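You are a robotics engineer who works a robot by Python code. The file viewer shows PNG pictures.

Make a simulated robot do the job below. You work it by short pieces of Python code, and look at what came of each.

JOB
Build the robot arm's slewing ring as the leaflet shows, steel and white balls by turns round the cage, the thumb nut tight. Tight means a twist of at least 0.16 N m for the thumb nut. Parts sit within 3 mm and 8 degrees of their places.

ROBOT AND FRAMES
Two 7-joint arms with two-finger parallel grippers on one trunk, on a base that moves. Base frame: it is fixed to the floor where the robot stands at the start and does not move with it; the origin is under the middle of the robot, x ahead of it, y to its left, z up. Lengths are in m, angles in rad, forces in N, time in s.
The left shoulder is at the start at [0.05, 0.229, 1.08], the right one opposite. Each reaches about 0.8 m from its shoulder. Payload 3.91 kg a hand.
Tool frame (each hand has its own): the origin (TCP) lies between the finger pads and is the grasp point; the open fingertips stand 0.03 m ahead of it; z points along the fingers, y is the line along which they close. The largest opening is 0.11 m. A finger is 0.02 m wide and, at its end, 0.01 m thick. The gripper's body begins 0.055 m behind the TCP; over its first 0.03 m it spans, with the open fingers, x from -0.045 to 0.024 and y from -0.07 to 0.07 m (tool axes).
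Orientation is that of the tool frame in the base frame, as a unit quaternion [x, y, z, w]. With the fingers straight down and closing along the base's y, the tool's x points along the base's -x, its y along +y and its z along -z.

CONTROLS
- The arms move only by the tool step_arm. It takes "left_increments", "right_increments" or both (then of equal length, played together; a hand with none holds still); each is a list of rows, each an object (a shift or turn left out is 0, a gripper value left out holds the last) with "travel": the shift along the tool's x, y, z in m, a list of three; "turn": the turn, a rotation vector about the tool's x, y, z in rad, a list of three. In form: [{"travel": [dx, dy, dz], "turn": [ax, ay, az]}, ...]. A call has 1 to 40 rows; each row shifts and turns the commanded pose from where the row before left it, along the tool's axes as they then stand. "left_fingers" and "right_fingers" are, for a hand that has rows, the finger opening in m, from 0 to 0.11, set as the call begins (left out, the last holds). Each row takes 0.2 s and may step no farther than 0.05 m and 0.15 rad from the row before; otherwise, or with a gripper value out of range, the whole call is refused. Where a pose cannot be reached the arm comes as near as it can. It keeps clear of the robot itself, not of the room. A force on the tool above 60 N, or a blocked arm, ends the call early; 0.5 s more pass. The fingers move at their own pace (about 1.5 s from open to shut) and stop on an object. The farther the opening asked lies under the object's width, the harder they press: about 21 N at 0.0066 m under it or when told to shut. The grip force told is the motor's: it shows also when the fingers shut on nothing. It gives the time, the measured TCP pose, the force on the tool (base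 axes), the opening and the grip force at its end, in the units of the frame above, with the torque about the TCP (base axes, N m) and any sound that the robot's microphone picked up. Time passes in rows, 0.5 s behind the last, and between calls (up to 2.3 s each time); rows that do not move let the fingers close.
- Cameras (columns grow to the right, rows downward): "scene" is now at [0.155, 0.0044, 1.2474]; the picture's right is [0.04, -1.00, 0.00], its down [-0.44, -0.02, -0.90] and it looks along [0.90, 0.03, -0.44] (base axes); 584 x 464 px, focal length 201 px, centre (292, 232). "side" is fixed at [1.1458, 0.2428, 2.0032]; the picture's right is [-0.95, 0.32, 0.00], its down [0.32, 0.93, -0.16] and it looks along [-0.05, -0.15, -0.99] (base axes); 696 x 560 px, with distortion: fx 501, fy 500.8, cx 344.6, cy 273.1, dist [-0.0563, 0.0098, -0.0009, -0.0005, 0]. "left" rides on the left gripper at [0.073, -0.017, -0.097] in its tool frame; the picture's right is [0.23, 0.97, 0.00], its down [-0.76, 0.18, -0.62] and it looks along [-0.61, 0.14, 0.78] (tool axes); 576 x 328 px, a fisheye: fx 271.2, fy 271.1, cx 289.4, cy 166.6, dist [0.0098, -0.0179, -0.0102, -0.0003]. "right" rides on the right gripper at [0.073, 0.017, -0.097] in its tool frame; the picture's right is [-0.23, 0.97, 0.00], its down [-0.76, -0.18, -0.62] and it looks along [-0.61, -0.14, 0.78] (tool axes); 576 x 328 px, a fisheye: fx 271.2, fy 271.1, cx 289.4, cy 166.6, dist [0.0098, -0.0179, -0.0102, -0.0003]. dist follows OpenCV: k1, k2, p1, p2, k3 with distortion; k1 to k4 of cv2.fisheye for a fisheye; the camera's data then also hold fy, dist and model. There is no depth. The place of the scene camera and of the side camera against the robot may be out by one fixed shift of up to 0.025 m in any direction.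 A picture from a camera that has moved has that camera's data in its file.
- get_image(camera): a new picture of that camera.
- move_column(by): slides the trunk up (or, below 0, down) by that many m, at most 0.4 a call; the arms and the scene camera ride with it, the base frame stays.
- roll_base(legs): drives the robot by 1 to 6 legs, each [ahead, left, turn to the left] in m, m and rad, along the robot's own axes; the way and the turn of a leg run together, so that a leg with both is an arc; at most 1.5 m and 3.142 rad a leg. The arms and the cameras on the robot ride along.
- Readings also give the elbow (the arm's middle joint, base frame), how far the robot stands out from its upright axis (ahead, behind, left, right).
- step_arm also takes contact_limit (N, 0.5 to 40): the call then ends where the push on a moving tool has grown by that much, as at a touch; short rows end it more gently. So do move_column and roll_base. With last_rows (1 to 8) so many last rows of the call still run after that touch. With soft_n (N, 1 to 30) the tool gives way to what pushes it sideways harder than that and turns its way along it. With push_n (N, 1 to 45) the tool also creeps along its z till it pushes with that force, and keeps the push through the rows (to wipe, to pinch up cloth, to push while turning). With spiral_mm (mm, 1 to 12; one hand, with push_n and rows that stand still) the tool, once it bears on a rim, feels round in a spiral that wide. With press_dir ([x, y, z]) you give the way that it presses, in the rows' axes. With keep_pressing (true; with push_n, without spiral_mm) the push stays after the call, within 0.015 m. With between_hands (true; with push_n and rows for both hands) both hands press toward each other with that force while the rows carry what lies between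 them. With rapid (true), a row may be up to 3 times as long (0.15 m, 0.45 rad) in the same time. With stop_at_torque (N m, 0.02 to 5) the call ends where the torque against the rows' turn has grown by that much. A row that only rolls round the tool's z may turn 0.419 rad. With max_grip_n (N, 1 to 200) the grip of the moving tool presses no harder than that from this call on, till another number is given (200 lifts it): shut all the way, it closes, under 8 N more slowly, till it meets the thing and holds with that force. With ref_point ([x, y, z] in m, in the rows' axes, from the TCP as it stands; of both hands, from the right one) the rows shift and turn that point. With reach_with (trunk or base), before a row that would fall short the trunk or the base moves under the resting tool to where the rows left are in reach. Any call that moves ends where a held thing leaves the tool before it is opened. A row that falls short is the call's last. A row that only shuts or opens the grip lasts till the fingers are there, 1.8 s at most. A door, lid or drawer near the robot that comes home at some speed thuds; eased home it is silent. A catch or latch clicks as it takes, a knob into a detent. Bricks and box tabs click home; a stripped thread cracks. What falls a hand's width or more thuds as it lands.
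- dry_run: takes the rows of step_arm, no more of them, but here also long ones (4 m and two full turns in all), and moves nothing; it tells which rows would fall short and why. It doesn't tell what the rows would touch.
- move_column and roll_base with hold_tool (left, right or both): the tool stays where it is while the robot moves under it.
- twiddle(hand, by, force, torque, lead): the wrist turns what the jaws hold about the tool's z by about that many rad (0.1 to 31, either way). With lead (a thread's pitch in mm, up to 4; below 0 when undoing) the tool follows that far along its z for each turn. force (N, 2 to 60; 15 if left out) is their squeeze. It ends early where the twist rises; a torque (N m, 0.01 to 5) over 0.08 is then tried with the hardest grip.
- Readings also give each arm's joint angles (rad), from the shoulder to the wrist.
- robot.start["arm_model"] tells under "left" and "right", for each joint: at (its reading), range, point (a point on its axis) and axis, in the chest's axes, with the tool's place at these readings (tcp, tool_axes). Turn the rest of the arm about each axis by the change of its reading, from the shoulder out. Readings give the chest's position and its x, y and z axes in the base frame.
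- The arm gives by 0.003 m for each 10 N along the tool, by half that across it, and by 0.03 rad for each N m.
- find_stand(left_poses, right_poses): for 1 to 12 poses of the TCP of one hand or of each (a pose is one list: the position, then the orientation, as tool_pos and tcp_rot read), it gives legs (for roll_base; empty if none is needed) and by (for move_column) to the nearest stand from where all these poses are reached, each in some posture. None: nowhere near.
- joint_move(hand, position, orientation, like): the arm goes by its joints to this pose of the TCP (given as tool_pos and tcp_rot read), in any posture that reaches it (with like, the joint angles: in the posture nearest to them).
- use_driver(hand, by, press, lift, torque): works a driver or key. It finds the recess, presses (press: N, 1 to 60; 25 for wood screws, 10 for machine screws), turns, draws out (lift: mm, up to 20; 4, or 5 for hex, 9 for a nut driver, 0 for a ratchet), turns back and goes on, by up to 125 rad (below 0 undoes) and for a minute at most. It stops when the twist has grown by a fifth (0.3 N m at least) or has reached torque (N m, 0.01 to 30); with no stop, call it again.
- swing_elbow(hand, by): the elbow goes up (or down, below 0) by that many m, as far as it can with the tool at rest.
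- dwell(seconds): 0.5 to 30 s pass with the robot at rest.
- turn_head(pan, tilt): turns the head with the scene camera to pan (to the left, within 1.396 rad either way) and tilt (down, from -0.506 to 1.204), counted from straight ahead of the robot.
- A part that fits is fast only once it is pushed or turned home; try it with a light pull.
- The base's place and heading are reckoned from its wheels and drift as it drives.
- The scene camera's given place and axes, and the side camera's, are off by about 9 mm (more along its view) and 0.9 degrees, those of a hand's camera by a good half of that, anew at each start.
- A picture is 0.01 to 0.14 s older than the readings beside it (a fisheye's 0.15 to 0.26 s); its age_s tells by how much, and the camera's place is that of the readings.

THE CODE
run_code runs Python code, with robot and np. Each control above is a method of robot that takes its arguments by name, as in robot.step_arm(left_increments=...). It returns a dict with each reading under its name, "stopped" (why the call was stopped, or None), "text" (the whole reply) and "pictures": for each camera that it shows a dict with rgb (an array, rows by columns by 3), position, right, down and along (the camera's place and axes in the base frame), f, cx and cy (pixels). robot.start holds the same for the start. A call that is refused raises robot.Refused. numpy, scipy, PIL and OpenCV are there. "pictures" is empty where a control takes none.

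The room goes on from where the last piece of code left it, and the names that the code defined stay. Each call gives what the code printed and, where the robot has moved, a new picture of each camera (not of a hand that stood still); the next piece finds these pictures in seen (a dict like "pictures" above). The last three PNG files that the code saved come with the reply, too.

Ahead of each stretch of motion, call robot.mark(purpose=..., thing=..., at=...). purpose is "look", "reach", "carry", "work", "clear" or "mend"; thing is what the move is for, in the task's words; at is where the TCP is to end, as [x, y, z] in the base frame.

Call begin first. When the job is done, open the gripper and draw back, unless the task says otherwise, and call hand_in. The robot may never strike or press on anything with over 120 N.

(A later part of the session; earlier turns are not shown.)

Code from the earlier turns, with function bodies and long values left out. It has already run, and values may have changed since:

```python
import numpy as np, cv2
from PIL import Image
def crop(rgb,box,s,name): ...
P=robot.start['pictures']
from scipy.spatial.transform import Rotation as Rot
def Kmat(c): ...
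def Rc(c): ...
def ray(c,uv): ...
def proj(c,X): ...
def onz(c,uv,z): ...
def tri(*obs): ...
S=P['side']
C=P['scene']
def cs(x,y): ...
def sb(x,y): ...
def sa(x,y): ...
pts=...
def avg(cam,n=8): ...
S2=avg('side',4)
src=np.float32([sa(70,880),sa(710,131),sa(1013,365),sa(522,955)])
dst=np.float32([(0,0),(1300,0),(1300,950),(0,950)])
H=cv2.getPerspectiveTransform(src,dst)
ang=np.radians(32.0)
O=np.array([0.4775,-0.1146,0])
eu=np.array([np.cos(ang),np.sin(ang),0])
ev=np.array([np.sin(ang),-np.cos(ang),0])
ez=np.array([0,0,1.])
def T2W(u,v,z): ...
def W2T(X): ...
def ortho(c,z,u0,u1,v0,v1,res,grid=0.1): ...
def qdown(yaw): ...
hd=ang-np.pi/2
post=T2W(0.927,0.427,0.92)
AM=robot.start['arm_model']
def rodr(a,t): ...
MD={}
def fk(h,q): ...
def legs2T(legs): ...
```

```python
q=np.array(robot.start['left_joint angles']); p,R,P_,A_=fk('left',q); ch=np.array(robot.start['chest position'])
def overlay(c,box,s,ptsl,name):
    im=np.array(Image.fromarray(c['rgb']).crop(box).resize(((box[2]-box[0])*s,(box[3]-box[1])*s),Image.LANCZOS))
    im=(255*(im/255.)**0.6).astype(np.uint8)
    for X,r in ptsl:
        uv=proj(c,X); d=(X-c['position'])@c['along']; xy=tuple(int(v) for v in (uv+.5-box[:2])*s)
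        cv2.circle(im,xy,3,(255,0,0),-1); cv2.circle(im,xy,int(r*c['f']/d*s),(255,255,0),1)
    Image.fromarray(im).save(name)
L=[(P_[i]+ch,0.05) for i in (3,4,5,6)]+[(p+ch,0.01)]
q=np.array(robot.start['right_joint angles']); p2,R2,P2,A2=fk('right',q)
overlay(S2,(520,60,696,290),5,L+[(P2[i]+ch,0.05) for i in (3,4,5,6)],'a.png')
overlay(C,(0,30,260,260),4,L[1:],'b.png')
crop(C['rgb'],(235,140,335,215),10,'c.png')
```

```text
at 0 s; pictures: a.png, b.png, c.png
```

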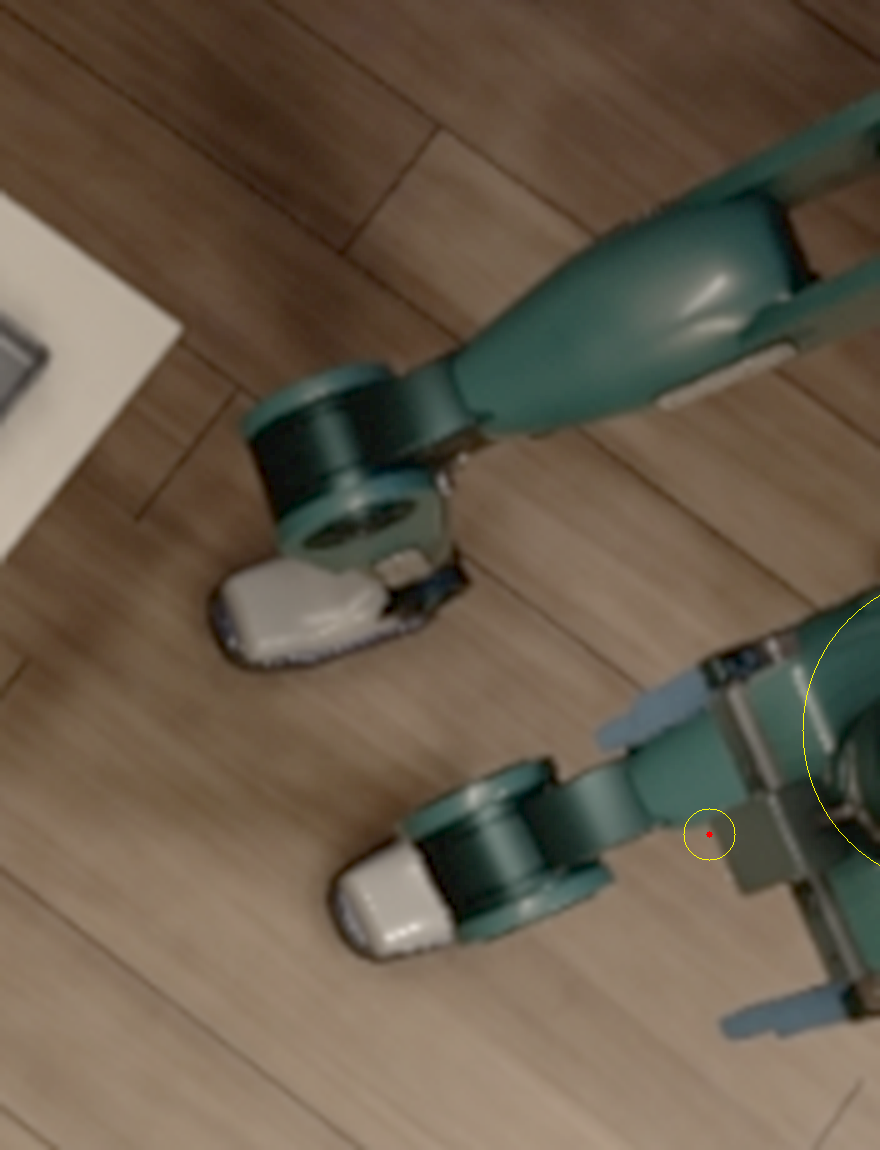

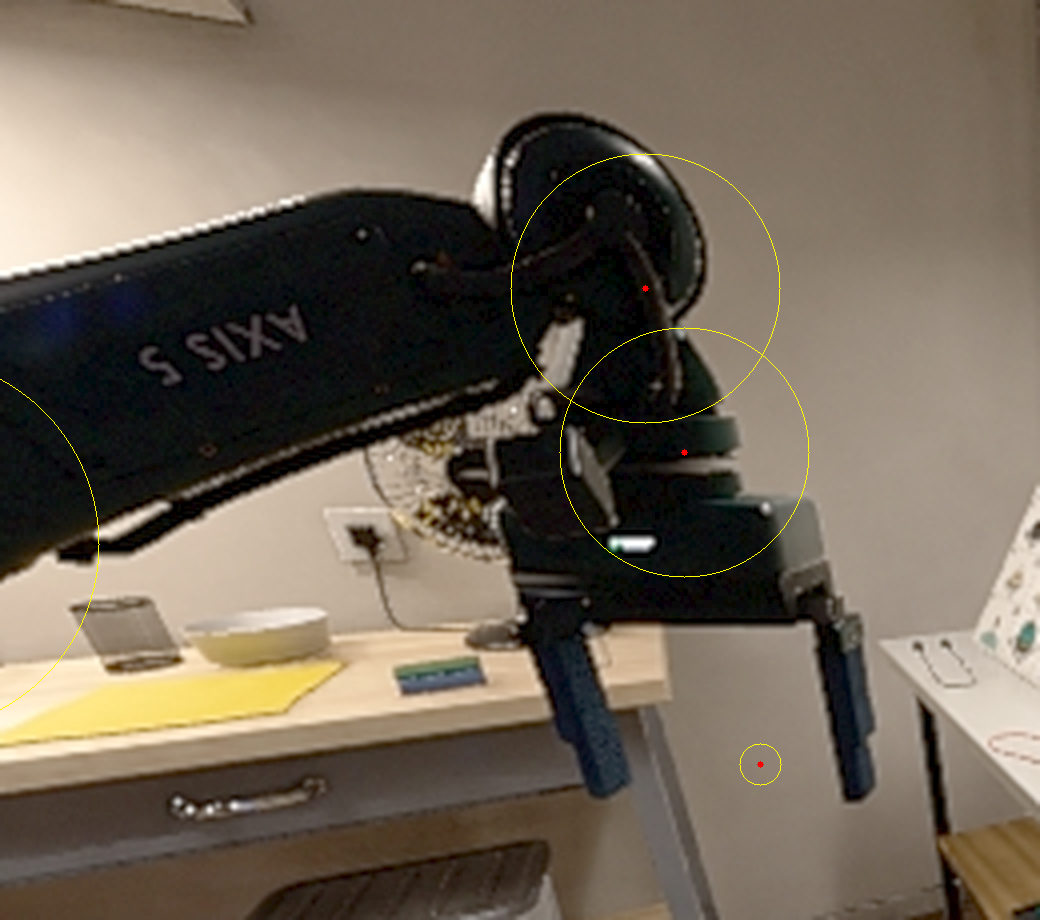

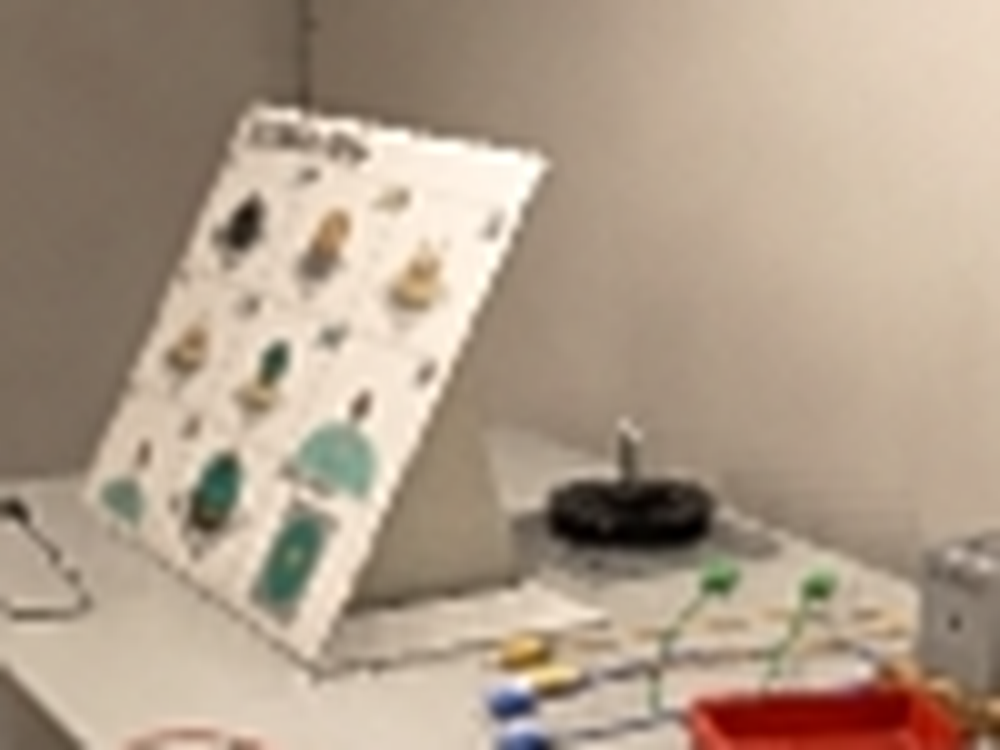

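```python
from scipy.optimize import least_squares
def rotm(axis,t): return Rot.from_euler(axis,t).as_matrix()
# analytic IK with swivel. chain: Ry(-q1) Rx(s*q2) Rz(s*q3) [elbow (0.02,0,-0.31)] Ry(-q4) [(-0.02,0,-0.30)] Rz(s*q5) Ry(-q6) Rz(s*q7)
def ik_all(h,p,R,n=72):
    s=1 if h=='left' else -1
    Sh=np.array([0.05,0.229*s,0]); W=p-0.19*R[:,2]; d=W-Sh; D=np.linalg.norm(d)
    a=np.array([0.02,0,-0.31]); b=np.array([-0.02,0,-0.30]); la,lb=np.linalg.norm(a),np.linalg.norm(b)
    c=(D*D-la*la-lb*lb)/(2*la*lb)
    if c>1: return []
    q4=np.arccos(c)+np.arctan2(0.02,0.31)+np.arctan2(0.02,0.30)
    if q4>2.513: return []
    R4=rodr([0,-1,0],q4); w0=a+R4@b
    ax=np.cross(w0,d); R0=rodr(ax/np.linalg.norm(ax),np.arctan2(np.linalg.norm(ax),w0@d))
    out=[]
    Rz0=np.diag([-1,1,-1.])
    for ph in np.linspace(0,2*np.pi,n,endpoint=False):
        R3=rodr(d/D,ph)@R0
        e=Rot.from_matrix(R3).as_euler('YXZ')
        M=(R3@R4).T@R@Rz0.T
        w=Rot.from_matrix(M).as_euler('ZYZ')
        for e_ in (e,np.array([e[0]+np.pi,np.pi-e[1],e[2]+np.pi])):
            for w_ in (w,np.array([w[0]+np.pi,-w[1],w[2]+np.pi])):
                q=np.array([-e_[0],s*e_[1],s*e_[2],q4,s*w_[0],-w_[1],s*w_[2]]); q=(q+np.pi)%(2*np.pi)-np.pi
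                mg=np.minimum(q-MD[h]['rng'][:,0],MD[h]['rng'][:,1]-q).min()
                if mg>0: out.append((q,mg,Sh,Sh+R3@a,W))
    return out
import warnings; warnings.filterwarnings('ignore')
for h in ('left','right'):
    q=np.array(robot.start[h+'_joint angles']); p,R,_,_=fk(h,q); o=ik_all(h,p,R,360); print(min(np.abs(x[0]-q).max() for x in o))
LEAF=dict(u0=0.789,u1=1.2,b=np.array([0.142,0.884]),t=np.array([0.289,1.144]))
def dleaf(Tp):
    Tp=np.atleast_2d(Tp); du=np.maximum(0,np.maximum(LEAF['u0']-Tp[:,0],Tp[:,0]-LEAF['u1']))
    e=LEAF['t']-LEAF['b']; t=np.clip((Tp[:,1:]-LEAF['b'])@e/(e@e),0,1)
    return np.hypot(du,np.linalg.norm(Tp[:,1:]-LEAF['b']-t[:,None]*e,axis=1))
def evalstand(h,u,v,hdg,zc,tp,yaw,n=36):
    c=T2W(u,v,zc); Rb=rotm('z',hd+hdg)
    R=Rot.from_quat(qdown(hd+yaw)).as_matrix()
    res=[]
    for q,mg,Sh,E,W in ik_all(h,Rb.T@(T2W(*tp)-c),Rb.T@R,n):
        pp=np.vstack([np.linspace(Sh,E,12),np.linspace(E,W,16)])@Rb.T+c
        res.append((dleaf(W2T(pp)).min(),mg,q,W2T(Rb@E+c)))
    return res
for h,sg in (('left',-1),('right',1)):
  for hdg in (45,60,75):
    for zc in (1.15,1.28):
        a=np.radians(hdg); su,sv=0.66,-0.01
        u=su+(-0.05*np.sin(a)+0.229*np.cos(a))*sg; v=sv-0.05*np.cos(a)-0.229*np.sin(a)
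        print(h,hdg,zc,'stand',round(u,3),round(v,3))
        for nm,tp in (('post',(0.93,0.437,0.935)),('far',(0.95,0.472,0.935)),('cage',(0.175,0.275,0.91)),('nut',(0.115,0.074,0.91))):
            r=evalstand(h,u,v,sg*a,zc,tp,np.radians(60 if tp[0]>0.5 else -30))
            r=[x for x in r if x[1]>0.1]
            if r:
                b=max(r,key=lambda x:min(x[0],0.09)+0.01*x[1]); print('   ',nm,len(r),round(b[0],3),round(b[1],2),b[2].round(2),b[3].round(2))
            else: print('   ',nm,None)
```

```text
0.007702661560291313
0.005520217688518514
left 45 1.15 stand 0.533 -0.207
    post 47 0.081 0.48 [ 2.24  0.84  1.91  1.22 -2.39 -1.04  0.09] [0.72 0.27 1.26]
    far 54 0.076 0.25 [ 2.46  1.04  2.08  0.93  0.26  1.07 -2.75] [0.79 0.25 1.25]
    cage 24 0.271 0.59 [ 1.57  0.19 -1.77  0.92  1.69 -1.41  0.98] [0.47 0.24 1.15]
    nut 22 0.291 0.27 [ 1.46 -0.14 -1.58  1.01  1.48 -1.52  1.41] [0.4  0.16 1.12]
left 45 1.28 stand 0.533 -0.207
    post 67 0.091 0.56 [-0.45  1.82 -0.86  1.07 -0.37  0.76 -2.44] [0.85 0.23 1.33]
    far 47 0.09 0.21 [ 1.5   1.05  2.35  0.74 -2.13 -1.08  0.18] [0.75 0.28 1.26]
    cage 28 0.314 0.48 [ 1.27  0.08 -1.62  0.65  1.44 -1.29  0.86] [0.45 0.2  1.19]
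    nut 16 0.343 0.18 [ 1.15 -0.22 -1.5   0.77  1.17 -1.39  1.27] [0.41 0.12 1.16]
left 60 1.15 stand 0.589 -0.233
    post 45 0.083 0.32 [ 2.64  1.02  1.58  1.22 -2.54 -0.99  0.17] [0.74 0.26 1.28]
    far 54 0.076 0.22 [-0.26  1.98 -1.58  0.93  0.32  1.07 -2.78] [0.78 0.26 1.25]
    cage 25 0.275 0.6 [ 1.65  0.43 -1.96  0.92  1.85 -1.33  0.96] [0.47 0.23 1.16]
    nut 22 0.292 0.52 [ 1.55  0.12 -1.71  1.01  1.63 -1.44  1.41] [0.4  0.16 1.14]
left 60 1.28 stand 0.589 -0.233
    post 66 0.093 0.52 [ 0.49  1.83 -1.88  1.07 -0.29  0.75 -2.48] [0.84 0.24 1.33]
    far 72 0.094 0.4 [ 0.48  1.67 -1.97  0.74 -0.1   0.93 -2.6 ] [0.83 0.25 1.29]
    cage 40 0.311 0.62 [ 1.15  0.31 -1.21  0.65  1.15 -1.39  0.83] [0.46 0.19 1.16]
    nut 26 0.345 0.43 [ 1.24  0.03 -1.58  0.77  1.35 -1.32  1.3 ] [0.4  0.13 1.18]
left 75 1.15 stand 0.649 -0.244
    post 43 0.082 0.39 [-0.11  2.03 -2.07  1.22 -2.47 -1.01  0.13] [0.73 0.27 1.27]
    far 49 0.076 0.27 [ 0.42  2.02 -2.23  0.93  0.21  1.06 -2.73] [0.79 0.25 1.25]
    cage 35 0.271 0.59 [ 1.57  0.71 -1.77  0.92  1.69 -1.41  0.98] [0.47 0.24 1.14]
    nut 22 0.293 0.65 [ 1.63  0.36 -1.88  1.01  1.77 -1.36  1.4 ] [0.4  0.16 1.16]
left 75 1.28 stand 0.649 -0.244
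    post 53 0.097 0.62 [ 1.9   1.43  1.95  1.07 -2.   -1.   -0.01] [0.72 0.3  1.28]
    far 48 0.09 0.3 [-0.14  1.54 -2.27  0.74 -2.14 -1.08  0.18] [0.76 0.28 1.26]
    cage 43 0.311 0.62 [ 1.11  0.55 -1.12  0.65  1.18 -1.38  0.84] [0.46 0.2  1.17]
    nut 32 0.345 0.68 [ 1.23  0.28 -1.52  0.77  1.37 -1.31  1.3 ] [0.4  0.13 1.18]
right 45 1.15 stand 0.787 -0.207
    post 16 0.076 0.25 [ 1.21  0.78 -1.01  1.22  1.22 -1.75  0.08] [0.67 0.29 1.08]
    far 32 0.062 0.31 [ 1.32  0.66 -1.1   0.93  1.22 -1.7  -0.06] [0.71 0.29 1.09]
    cage 56 0.275 0.67 [ 1.94  1.39  1.55  0.92 -1.84 -1.34 -0.97] [0.47 0.23 1.16]
    nut 19 0.292 0.58 [ 1.66  1.71  1.65  1.01 -1.65 -1.42 -1.41] [0.4  0.16 1.14]
right 45 1.28 stand 0.787 -0.207
    post 39 0.092 0.42 [ 1.56  0.7  -2.14  1.07  1.86 -1.06  0.04] [0.7  0.3  1.27]
    far 42 0.091 0.26 [ 1.54  0.52 -2.3   0.74  2.16 -1.07 -0.18] [0.76 0.28 1.26]
    cage 42 0.336 0.53 [-0.62  1.49 -1.63  0.65 -2.32 -1.02 -0.77] [0.42 0.19 1.24]
    nut 43 0.351 0.68 [ 1.98  1.89  1.74  0.77 -1.9  -1.1  -1.29] [0.38 0.12 1.23]
right 60 1.15 stand 0.731 -0.233
    post 29 0.082 0.18 [-0.94  2.39  0.21  1.22  2.43 -1.02 -0.11] [0.73 0.27 1.27]
    far 31 0.062 0.31 [ 1.24  0.91 -0.99  0.93  1.22 -1.7  -0.06] [0.71 0.29 1.09]
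    cage 29 0.269 0.54 [ 2.26  1.66  0.98  0.92 -1.58 -1.46 -0.98] [0.47 0.24 1.13]
    nut 20 0.293 0.59 [ 1.59  1.98  1.73  1.01 -1.66 -1.42 -1.41] [0.4  0.16 1.14]
right 60 1.28 stand 0.731 -0.233
    post 41 0.092 0.43 [ 1.56  0.96 -2.14  1.07  1.87 -1.06  0.04] [0.7  0.3  1.27]
    far 42 0.092 0.24 [ 1.54  0.77 -2.32  0.74  2.18 -1.07 -0.19] [0.76 0.28 1.26]
    cage 54 0.323 0.62 [ 2.25  1.85  1.38  0.65 -1.85 -1.15 -0.85] [0.44 0.2  1.22]
    nut 37 0.348 0.44 [ 2.02  2.13  1.46  0.77 -1.61 -1.21 -1.31] [0.39 0.13 1.2 ]
right 75 1.15 stand 0.671 -0.244
    post 35 0.083 0.26 [-0.76  2.28 -0.17  1.22  2.6  -0.97 -0.2 ] [0.74 0.26 1.28]
    far 40 0.076 0.18 [-0.97  2.29 -0.07  0.93 -0.42  1.09  2.82] [0.77 0.26 1.25]
    cage 24 0.273 0.62 [ 1.47  1.92  1.95  0.92 -1.77 -1.37 -0.97] [0.47 0.23 1.16]
    nut 18 0.292 0.33 [ 1.6   2.24  1.7   1.01 -1.64 -1.43 -1.41] [0.4  0.16 1.14]
right 75 1.28 stand 0.671 -0.244
    post 40 0.092 0.42 [ 1.56  1.22 -2.15  1.07  1.88 -1.06  0.04] [0.71 0.3  1.27]
    far 43 0.092 0.21 [ 1.55  1.03 -2.35  0.74  2.22 -1.06 -0.2 ] [0.76 0.28 1.26]
    cage 40 0.32 0.49 [ 2.01  2.07  1.54  0.65 -1.73 -1.19 -0.86] [0.45 0.2  1.21]
    nut 26 0.342 0.2 [-0.94  0.68 -2.36  0.77 -0.99 -1.46 -1.24] [0.41 0.11 1.14]
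at 0 s; pictures: none, as the robot has not moved
```

```python
r=robot.dry_run(left_increments=[{'travel':[0.1,0.3,0]},{'travel':[0.35,0.25,0]}])
print(r.keys()); print(r['text'])
r=robot.dry_run(right_increments=[{'travel':[0.2,-0.35,0]},{'travel':[0.25,0.05,0]},{'travel':[0.1,0.1,0]}]); print(r['text'])
for h,sg,hdg in (('left',-1,60),('right',1,45),('right',1,60)):
    zc=1.25
    a=np.radians(hdg); su,sv=0.66,-0.01
    u=su+(-0.05*np.sin(a)+0.229*np.cos(a))*sg; v=sv-0.05*np.cos(a)-0.229*np.sin(a)
    print(h,hdg,zc,'stand',round(u,3),round(v,3))
    for nm,tp in (('post',(0.93,0.437,0.935)),('ball',(0.25,0.2,0.92))):
        r=evalstand(h,u,v,sg*a,zc,tp,np.radians(0),n=18)
        for x in r:
            if x[2][5]<0 and x[0]>0.03: print('   ',nm,round(x[0],3),round(x[1],2),x[2].round(2),x[3].round(2))
```

```text
dict_keys(['stopped', 'text', 'left hand would fall short', 'pictures'])
left hand would fall short: row 1, 2 (row 1: joint 6, 7 at its end (1 is at the shoulder); short by 0.004 m and 0.0 rad; another posture of the arm reaches the last pose; with reach_with the robot looks for a place from which the rows are in reach)
right hand would fall short: row 1, 2, 3 (row 1: joint 6, 7 at its end (1 is at the shoulder); short by 0.302 m and 0.0 rad; another posture of the arm reaches the last pose; with reach_with the robot looks for a place from which the rows are in reach)
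left 60 1.25 stand 0.589 -0.233
    post 0.032 0.44 [ 1.68  2.13 -2.02  1.13  1.67 -1.23  0.05] [0.92 0.15 1.22]
    post 0.054 0.52 [ 1.35  2.04 -2.03  1.13  1.99 -1.04 -0.01] [0.91 0.17 1.27]
    post 0.074 0.5 [ 0.95  1.97 -1.96  1.13  2.36 -0.89 -0.14] [0.88 0.2  1.3 ]
    post 0.088 0.07 [ 0.46  1.91 -1.8   1.13  2.8  -0.79 -0.35] [0.85 0.23 1.32]
    post 0.101 0.33 [ 2.47  1.23  1.82  1.13 -2.54 -0.84 -0.87] [0.76 0.28 1.31]
    post 0.101 0.33 [-0.67  1.91 -1.32  1.13 -2.54 -0.84 -0.87] [0.76 0.28 1.31]
    post 0.097 0.59 [ 1.99  1.17  1.97  1.13 -2.14 -0.97 -1.03] [0.72 0.29 1.29]
    post 0.084 0.54 [ 1.6   1.09  2.03  1.13 -1.8  -1.15 -1.12] [0.69 0.3  1.24]
    post 0.068 0.55 [ 1.27  1.01  2.02  1.13 -1.5  -1.33 -1.13] [0.67 0.3  1.2 ]
    post 0.055 0.49 [ 0.97  0.93  1.97  1.13 -1.21 -1.52 -1.09] [0.67 0.28 1.15]
    post 0.049 0.32 [ 0.69  0.87  1.89  1.13 -0.92 -1.68 -1.  ] [0.69 0.26 1.1 ]
    post 0.036 0.19 [ 0.43  0.82  1.79  1.13 -0.6  -1.81 -0.86] [0.71 0.24 1.07]
    ball 0.268 0.02 [ 0.59  0.18 -0.29  1.46  0.34 -1.98  1.33] [0.52 0.13 1.01]
    ball 0.243 0.14 [ 0.69  0.39 -0.58  1.46  0.67 -1.87  1.55] [0.54 0.18 1.04]
    ball 0.233 0.31 [ 0.87  0.55 -0.93  1.46  0.96 -1.7   1.72] [0.55 0.23 1.08]
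    ball 0.238 0.52 [ 1.12  0.65 -1.33  1.46  1.22 -1.49  1.83] [0.54 0.26 1.14]
    ball 0.256 0.75 [ 1.41  0.66 -1.77  1.46  1.47 -1.26  1.88] [0.53 0.27 1.2 ]
    ball 0.287 0.38 [ 1.66  0.57 -2.19  1.46  1.73 -1.02  1.87] [0.5  0.26 1.26]
    ball 0.318 0.03 [ 1.85  0.4  -2.54  1.46  2.05 -0.8   1.78] [0.47 0.23 1.31]
    ball 0.33 0.04 [ 0.58 -0.27  0.25  1.46 -0.39 -1.97  0.82] [0.46 0.01 1.01]
right 45 1.25 stand 0.787 -0.207
    post 0.038 0.13 [ 1.56 -0.27  2.    1.13 -1.75 -1.17 -0.04] [0.92 0.16 1.24]
    post 0.06 0.23 [ 1.71 -0.17  2.33  1.13 -2.08 -1.    0.04] [0.9  0.18 1.28]
    post 0.095 0.2 [ 1.73  0.66 -2.37  1.13  2.04 -1.02  1.06] [0.71 0.3  1.28]
    post 0.08 0.63 [ 1.53  0.76 -1.94  1.13  1.72 -1.2   1.13] [0.69 0.3  1.23]
    post 0.064 0.62 [ 1.27  0.79 -1.46  1.13  1.42 -1.39  1.13] [0.67 0.29 1.18]
    post 0.053 0.44 [ 1.03  0.73 -1.    1.13  1.14 -1.57  1.07] [0.67 0.28 1.13]
    post 0.047 0.28 [ 0.87  0.6  -0.6   1.13  0.83 -1.72  0.97] [0.69 0.26 1.09]
    post 0.031 0.17 [ 0.78  0.43 -0.26  1.13  0.51 -1.84  0.82] [0.72 0.23 1.06]
    ball 0.338 0.01 [-1.14  0.46  1.35  1.46  1.19 -1.52 -0.38] [ 0.38 -0.07  1.13]
    ball 0.338 0.26 [-0.89  0.43  1.51  1.46  0.93 -1.72 -0.5 ] [ 0.41 -0.05  1.08]
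    ball 0.338 0.12 [-0.64  0.44  1.67  1.46  0.63 -1.89 -0.67] [ 0.44 -0.02  1.03]
    ball 0.323 0.01 [-0.39  0.48  1.82  1.46  0.29 -1.99 -0.9 ] [0.47 0.03 1.  ]
    ball 0.259 0.05 [ 0.11  0.65  2.09  1.46 -0.44 -1.96 -1.4 ] [0.53 0.14 1.01]
    ball 0.239 0.18 [ 0.37  0.77  2.19  1.46 -0.76 -1.82 -1.61] [0.54 0.2  1.05]
    ball 0.233 0.32 [ 0.64  0.91  2.24  1.46 -1.04 -1.64 -1.75] [0.55 0.24 1.1 ]
    ball 0.242 0.33 [ 0.96  1.05  2.24  1.46 -1.3  -1.42 -1.85] [0.54 0.26 1.16]
    ball 0.265 0.46 [ 1.4   1.19  2.11  1.46 -1.55 -1.19 -1.88] [0.52 0.27 1.22]
    ball 0.297 0.8 [ 2.05  1.27  1.76  1.46 -1.82 -0.95 -1.85] [0.49 0.25 1.28]
    ball 0.297 0.06 [-1.1   1.87 -1.38  1.46 -1.82 -0.95 -1.85] [0.49 0.25 1.28]
    ball 0.325 0.14 [ 2.82  1.26  1.28  1.46 -2.16 -0.74 -1.72] [0.46 0.22 1.32]
    ball 0.325 0.68 [-0.32  1.88 -1.86  1.46 -2.16 -0.74 -1.72] [0.46 0.22 1.32]
    ball 0.338 0.21 [ 0.28  1.98 -2.15  1.46 -2.65 -0.58 -1.44] [0.43 0.17 1.35]
    ball 0.338 0.3 [ 0.99  2.26 -2.24  1.46  2.42 -0.64 -0.61] [0.37 0.05 1.34]
    ball 0.338 0.17 [ 1.25  2.4  -2.17  1.46  2.   -0.83 -0.4 ] [ 0.35 -0.    1.31]
    ball 0.338 0.05 [ 1.51  2.52 -2.06  1.46  1.7  -1.05 -0.32] [ 0.35 -0.04  1.26]
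right 60 1.25 stand 0.731 -0.233
    post 0.05 0.41 [ 1.64  0.04  2.16  1.13 -1.92 -1.08 -0.01] [0.91 0.17 1.26]
    post 0.07 0.12 [ 1.78  0.16  2.44  1.13 -2.27 -0.92  0.1 ] [0.89 0.19 1.3 ]
    post 0.087 0.38 [ 1.65  0.98 -2.18  1.13  1.87 -1.11  1.11] [0.7  0.3  1.25]
    post 0.071 0.71 [ 1.33  1.04 -1.61  1.13  1.57 -1.29  1.14] [0.68 0.3  1.21]
    post 0.057 0.53 [ 0.99  1.   -1.02  1.13  1.28 -1.48  1.11] [0.67 0.29 1.16]
    post 0.05 0.36 [ 0.77  0.87 -0.55  1.13  0.98 -1.65  1.03] [0.68 0.27 1.11]
    post 0.04 0.22 [ 0.68  0.69 -0.19  1.13  0.67 -1.79  0.9 ] [0.71 0.24 1.08]
    ball 0.338 0.02 [-1.14  0.22  1.5   1.46  1.15 -1.55 -0.4 ] [ 0.38 -0.07  1.12]
    ball 0.338 0.25 [-0.9   0.23  1.71  1.46  0.88 -1.75 -0.52] [ 0.41 -0.05  1.07]
    ball 0.337 0.1 [-0.67  0.28  1.92  1.46  0.57 -1.91 -0.7 ] [ 0.45 -0.01  1.03]
    ball 0.318 0.0 [-0.45  0.38  2.11  1.46  0.23 -2.   -0.94] [0.48 0.04 1.  ]
    ball 0.255 0.07 [-0.06  0.68  2.44  1.46 -0.5  -1.94 -1.44] [0.53 0.15 1.02]
    ball 0.27 0.3 [ 1.3   1.47  2.26  1.46 -1.59 -1.15 -1.88] [0.52 0.26 1.23]
    ball 0.338 0.05 [ 1.14  2.52 -2.39  1.46  2.33 -0.66 -0.56] [0.37 0.04 1.34]
at 0 s; pictures: scene, side
```

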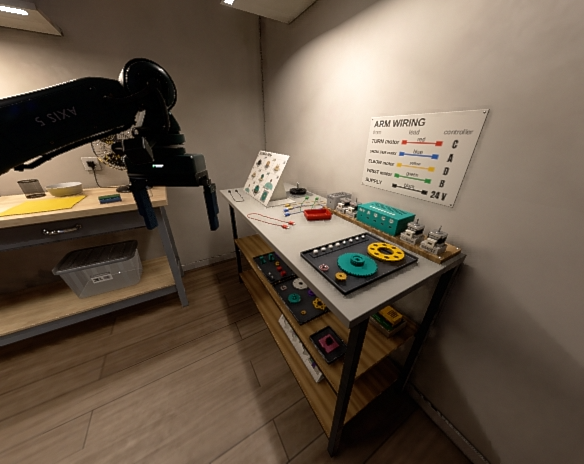

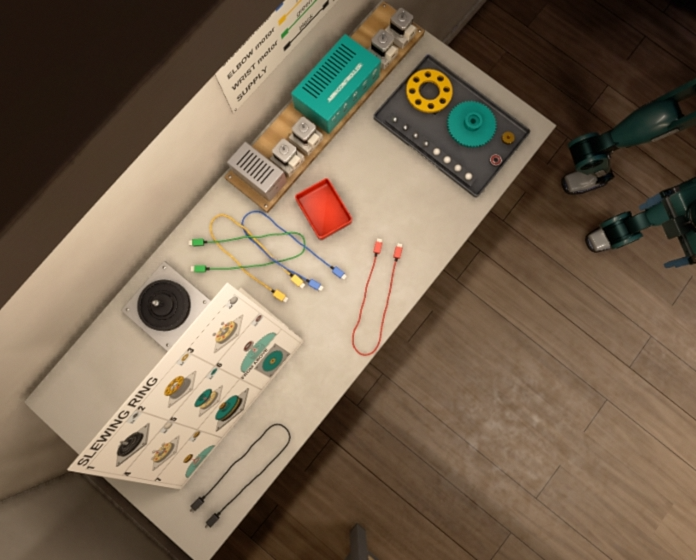

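```python
LOG=[]; ST={'r':robot.start}
def upd(r,show=True):
    ST['r']=r
    if show:
        p=np.array(r['right_tool_pos'])
        print('t',r['time'],'stopped',r['stopped'],'| tcp',W2T(p),'F',r['right_ft_force'],'T',r['right_wrist_torque'],'w',r['right_grip_width'],r['right_grip_force'])
        print('   q',r['right_joint angles'],'elbow',W2T(r['right_elbow']).round(3),'chest z',r['chest position'][2], {k:v for k,v in r.items() if k not in robot.start})
    return r
def leg_to(u,v,hdg):
    x,y,th=ST['r']['robot x, y, heading']; tgt=T2W(u,v,0)
    d=(rotm('z',-th)@(tgt-[x,y,0]))[:2]; dth=hd+np.radians(hdg)-th
    k=1 if abs(dth)<1e-6 else (dth/2)/np.sin(dth/2)
    d=k*(rotm('z',-dth/2)[:2,:2]@d); return [float(d[0]),float(d[1]),float(dth)]
lg=leg_to(0.27,-0.33,45); print(lg)
robot.mark(purpose='reach',thing='cage',at=[float(x) for x in T2W(0.152,0.132,1.203)])
upd(robot.move_column(by=0.16))
r=upd(robot.roll_base(legs=[lg])); print(r['text'])
x,y,th=r['robot x, y, heading']; print(W2T([x,y,0]),np.degrees(th-hd))
```

```text
[0.4902934328023436, 0.36419253651432526, -0.22589280275926293]
t 2.6 stopped None | tcp [-0.3535  0.1257  1.2026] F [-1.0, 0.2, -0.5] T [0.02, 0.01, 0.01] w 0.11 0.1
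   q [0.92, 1.962, -0.48, 2.225, -1.086, 1.787, -2.695] elbow [-0.643  0.072  1.319] chest z 1.2376 {}
t 6.6 stopped None | tcp [0.1414 0.143  1.2033] F [0.4, -0.1, 0.6] T [0.03, 0.03, 0.0] w 0.11 0.1
   q [0.92, 1.962, -0.478, 2.224, -1.086, 1.789, -2.695] elbow [-0.123  0.027  1.321] chest z 1.2378 {}
time: 6.6
left_tool_pos: [1.07, 0.3808, 1.2589]
left_tcp_rot: [0.119, 0.993, 0.001, 0.001]
left_ft_force: [0.4, 0.5, -0.5]
left_wrist_torque: [0.01, 0.01, 0.0]
left_grip_width: 0.1102
left_grip_force: 0.1
left_joint angles: [1.951, 0.635, -1.477, 1.375, -1.318, 1.937, -2.34]
left_elbow: [0.912, 0.6108, 1.337]
right_tool_pos: [0.6732, -0.1609, 1.2033]
right_tcp_rot: [0.121, 0.993, 0.0, 0.0]
right_ft_force: [0.4, -0.1, 0.6]
right_wrist_torque: [0.03, 0.03, 0.0]
right_grip_width: 0.11
right_grip_force: 0.1
right_joint angles: [0.92, 1.962, -0.478, 2.224, -1.086, 1.789, -2.695]
right_elbow: [0.3873, -0.2032, 1.3208]
trunk travel left (down, up): [-0.458, 0.045]
robot x, y, heading: [0.5341, 0.2939, -0.243]
stands out: [0.548, 0.295, 0.462, 0.589]
chest position: [0.5343, 0.2949, 1.2378]
chest axes: [[0.9713, -0.2378, -0.0002], [0.2378, 0.9713, -0.0001], [0.0003, 0.0, 1.0]]
head pan, tilt: [0.035, 0.456]
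[ 0.2645 -0.3164  0.    ] 44.077125578321
at 7 s; pictures: scene, right, left, side
```

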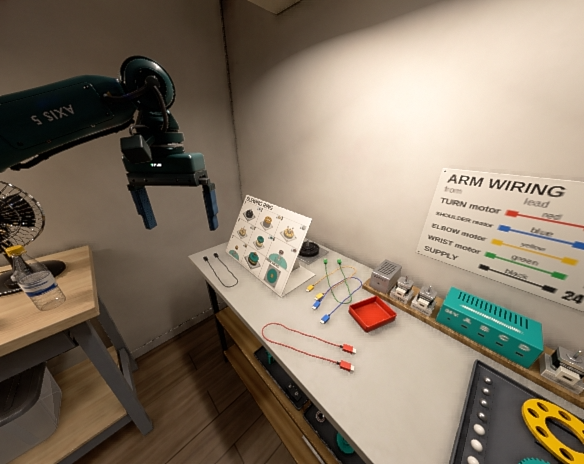

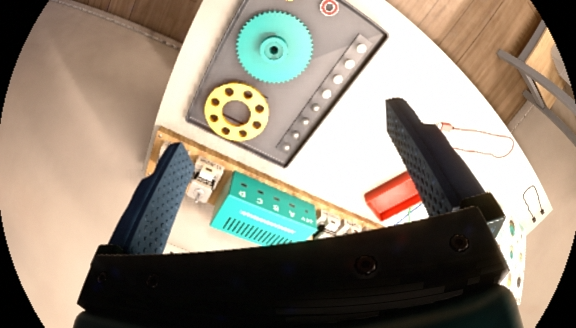

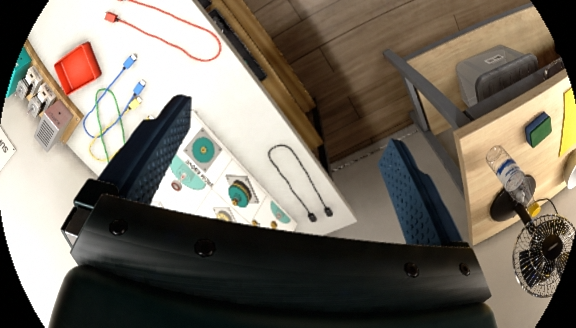

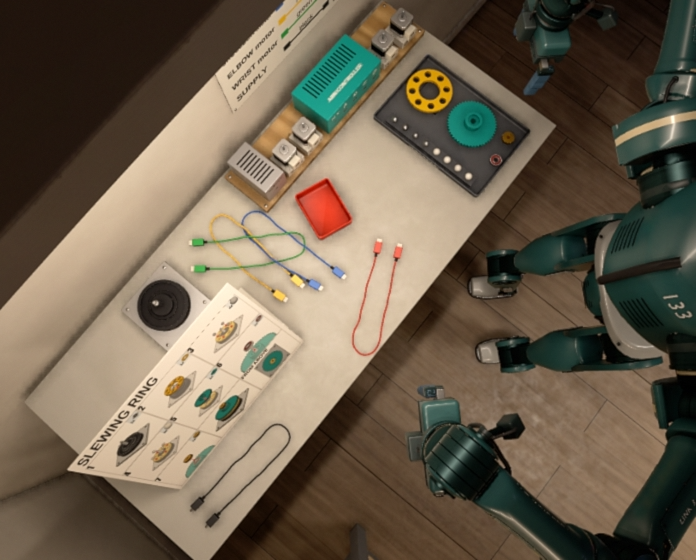

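```python
Sd=avg('side',3); Hc=avg('right',4); Sc=avg('scene',3)
PICS=[('h0',Hc,ST['r'])]
x,y,th=ST['r']['robot x, y, heading']
def W2R(X): return (np.array(X)-[x,y,0])@rotm('z',th)
for n,uv,z in (('toeR',(468,287),0.03),('toeL',(474,352),0.03),('footRout',(490,276),0.03),('footLout',(495,366),0.03),('ankRout',(500,251),0.12),('ankLout',(512,373),0.12)):
    print(n,W2R(onz(Sd,uv,z)))
overlay(Sd,(440,0,696,460),3,[],'a.png')
crop(Hc['rgb'],(170,0,410,190),5,'b.png')
crop(Sc['rgb'],(180,180,400,330),5,'c.png')
```

```text
toeR [ 0.0933 -0.1292  0.03  ]
toeL [0.1005 0.1279 0.03  ]
footRout [-0.0007 -0.1659  0.03  ]
footLout [0.0246 0.189  0.03  ]
ankRout [-0.0246 -0.2476  0.12  ]
ankLout [-0.0093  0.2162  0.12  ]
at 7 s; pictures: a.png, b.png, c.png
```

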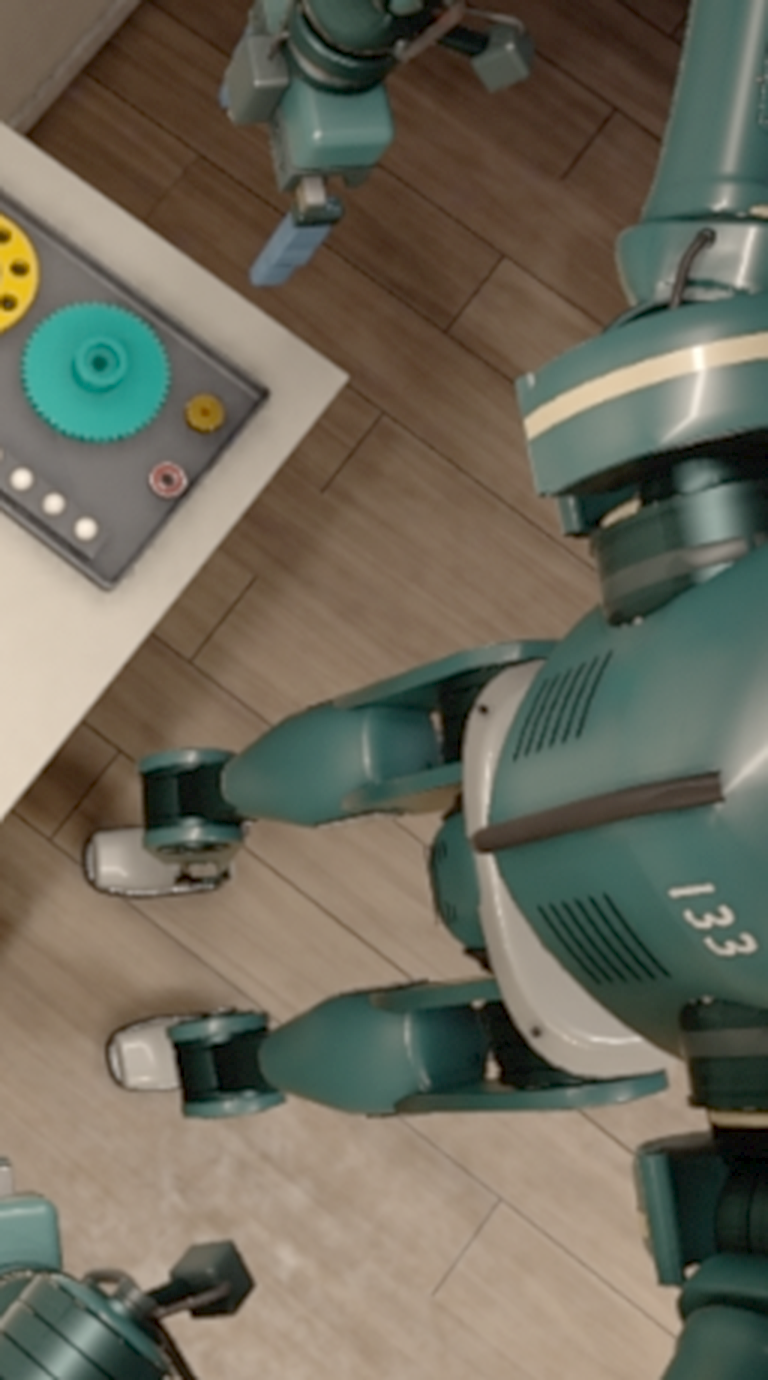

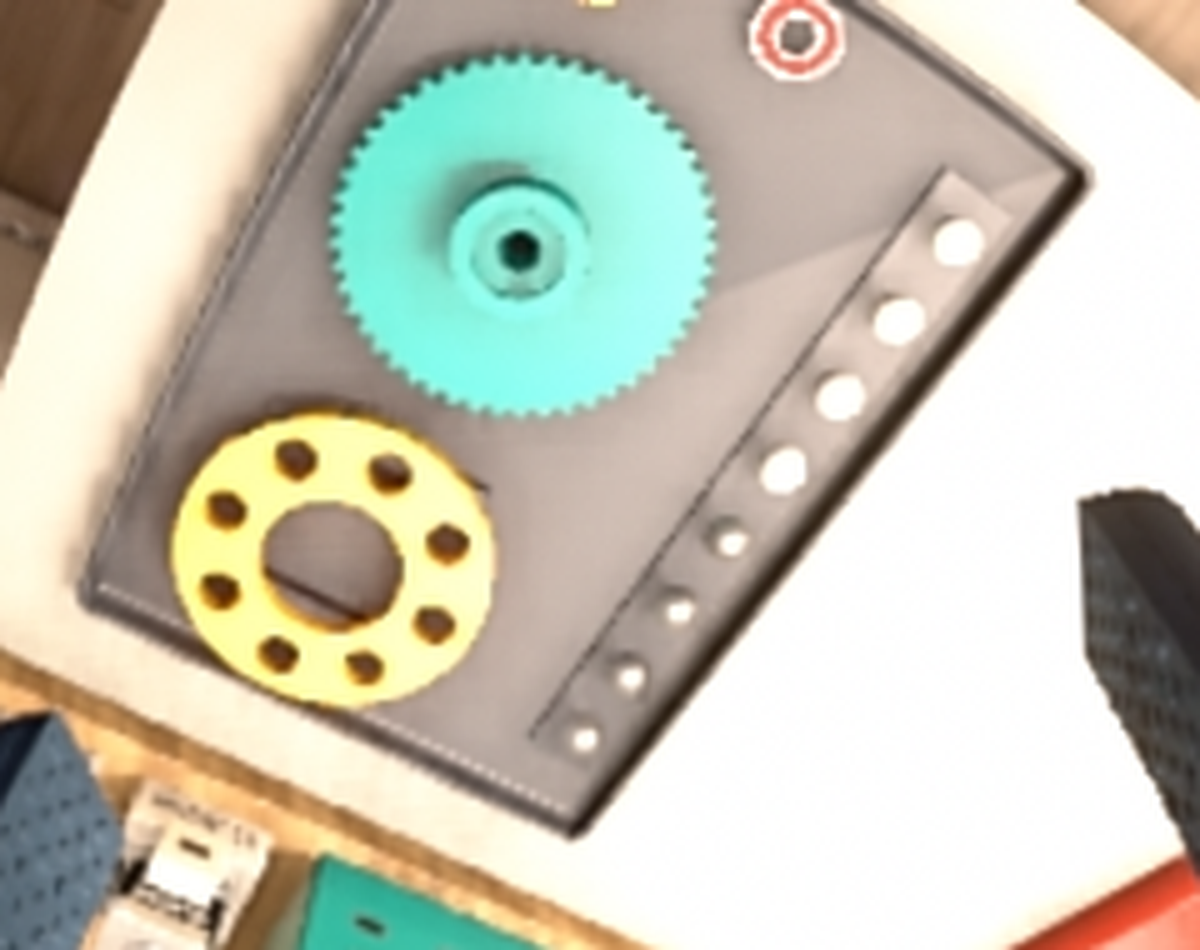

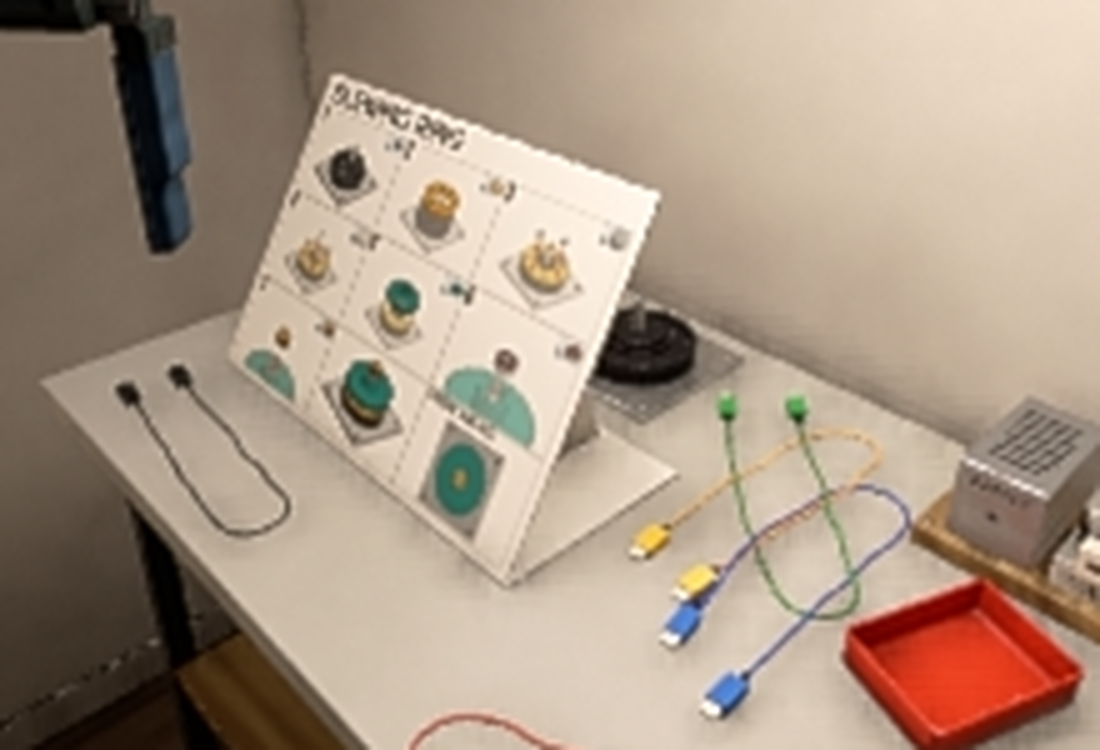

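```python
from scipy.spatial.transform import Slerp
def Rdown(yaw_deg,tilt_deg=0):
    return Rot.from_quat(qdown(hd+np.radians(yaw_deg))).as_matrix()@rotm('y',np.radians(tilt_deg))
def cur(r=None):
    r=r or ST['r']; return np.array(r['right_tool_pos'],float),Rot.from_quat(r['right_tcp_rot']).as_matrix()
def plan(wps,vmax=0.04,wmax=0.12,rad=0.03,start=None,ramp=2.0,vend=None):
    """wps: list of (pos,R). Rounded polyline, eased at both ends. Returns poses per row."""
    p0,R0=start or cur()
    Ps=[p0]+[np.array(w[0],float) for w in wps]; Rs=[R0]
    for w in wps: Rs.append(Rs[-1] if w[1] is None else w[1])
    sl=Slerp(np.arange(len(Ps)),Rot.from_matrix(np.array(Rs)))
    Ps=np.array(Ps); L=np.maximum(np.linalg.norm(np.diff(Ps,axis=0),axis=1),1e-9)
    pts=[Ps[0]]; par=[0.]
    def add(a,sa_,b,sb_,n=30):
        for t in np.linspace(0,1,n)[1:]: pts.append(a+(b-a)*t); par.append(sa_+(sb_-sa_)*t)
    a,sa_=Ps[0],0.
    for i in range(1,len(Ps)-1):
        rr=rad[i-1] if np.ndim(rad) else rad
        r1=min(rr,L[i-1]*(0.5 if i>1 else 0.8)); r2=min(rr,L[i]*(0.5 if i<len(Ps)-2 else 0.8))
        b=Ps[i]+(Ps[i-1]-Ps[i])*r1/L[i-1]; sb_=i-r1/L[i-1]; c=Ps[i]+(Ps[i+1]-Ps[i])*r2/L[i]; sc=i+r2/L[i]
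        add(a,sa_,b,sb_)
        for t in np.linspace(0,1,20)[1:]:
            pts.append((1-t)**2*b+2*t*(1-t)*Ps[i]+t*t*c); par.append((1-t)**2*sb_+2*t*(1-t)*i+t*t*sc)
        a,sa_=c,sc
    add(a,sa_,Ps[-1],len(Ps)-1)
    pts=np.array(pts); par=np.clip(np.array(par),0,len(Ps)-1); rs=sl(par)
    ds=np.maximum(np.linalg.norm(np.diff(pts,axis=0),axis=1)/vmax,(rs[:-1].inv()*rs[1:]).magnitude()/wmax)+1e-9
    s=np.r_[0,np.cumsum(ds)]; tot=s[-1]
    n=max(1,int(np.ceil(tot)))
    while True:
        k=np.arange(n); w=np.minimum(1,np.minimum((k+0.7)/ramp,(n-k-0.3)/(vend or ramp))) if ramp else np.ones(n)
        if w.sum()>=tot: break
        n+=1
    ss=np.cumsum(w)/w.sum()*tot
    pp=np.array([np.interp(ss,s,pts[:,j]) for j in range(3)]).T; rr=sl(np.interp(ss,s,par)).as_matrix()
    return [(p0,R0)]+list(zip(pp,rr))
def rows_of(poses):
    out=[]
    for (pa,Ra),(pb,Rb) in zip(poses[:-1],poses[1:]):
        out.append({'travel':[float(v) for v in Ra.T@(pb-pa)],'turn':[float(v) for v in Rot.from_matrix(Ra.T@Rb).as_rotvec()]})
    return out
def go(wps,fingers=None,dry=False,vmax=0.04,wmax=0.12,rad=0.03,ramp=2.0,vend=None,hold=0,**kw):
    poses=plan(wps,vmax,wmax,rad,None,ramp,vend); rows=rows_of(poses)+[{'travel':[0,0,0],'turn':[0,0,0]}]*hold
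    d=robot.dry_run(right_increments=rows)
    if dry: print(len(rows),d['text']); return d
    if any('fall short' in k and v and 'no' not in str(v)[:4].lower() for k,v in d.items() if k not in('text','pictures')):
        raise RuntimeError(d['text'])
    if fingers is not None: kw['right_fingers']=float(fingers)
    r=upd(robot.step_arm(right_increments=rows,**kw))
    p,R=cur(); print('   rows',len(rows),'err mm',((p-poses[-1][0])*1000).round(1),'rot',Rot.from_matrix(R@poses[-1][1].T).as_rotvec().round(4))
    return r
def mark(purpose,thing,at): robot.mark(purpose=purpose,thing=thing,at=[float(v) for v in at])
def snap(name,n=4):
    c=avg('right',n); PICS.append((name,c,ST['r'])); return c
cg=onz(Hc,(170+332/5-.5,562/5-.5),0.892); print(W2T(cg))
print(go([(T2W(0.125,0.293,1.04),Rdown(20))],dry=True))
```

```text
[0.1324 0.3034 0.892 ]
8 every row is in reach
{'stopped': None, 'text': 'every row is in reach', 'every row is in reach': '', 'pictures': {}}
at 7 s; pictures: scene, side
```

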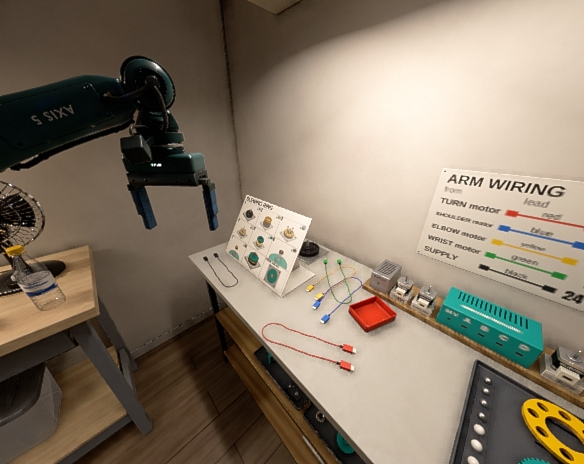

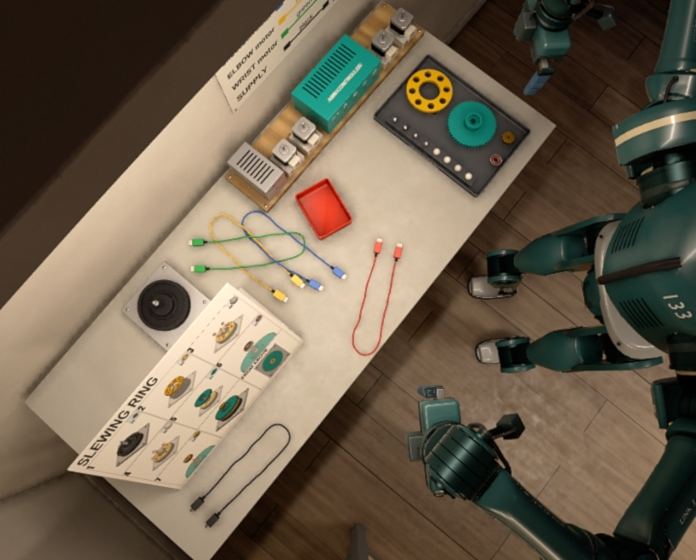

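```python
S3=avg('side',10)
im=np.array(Image.fromarray(S3['rgb']).crop((118,258,212,352)).resize((940,940),Image.LANCZOS)).astype(float)
Image.fromarray(np.clip((im-15)*3.2,0,255).astype(np.uint8)).save('a.png')
mark('reach','cage',T2W(0.11,0.30,0.92))
go([(T2W(0.118,0.29,1.04),Rdown(15))],fingers=0.05)
H1=snap('h1'); crop(H1['rgb'],(100,0,480,260),3,'b.png')
```

```text
t 8.5 stopped None | tcp [0.1197 0.2895 1.0365] F [0.3, 0.0, 0.0] T [0.02, 0.01, -0.01] w 0.0506 0.1
   q [0.696, 1.744, -0.85, 1.801, -1.47, 1.396, -2.536] elbow [-0.097  0.085  1.28 ] chest z 1.2378 {"right joints allow a turn about the tool's z of": [5.411, -0.349]}
   rows 8 err mm [ 1.2  1.3 -3.5] rot [ 0.0037 -0.0015  0.0032]
at 9 s; pictures: scene, right, side, a.png, b.png
```

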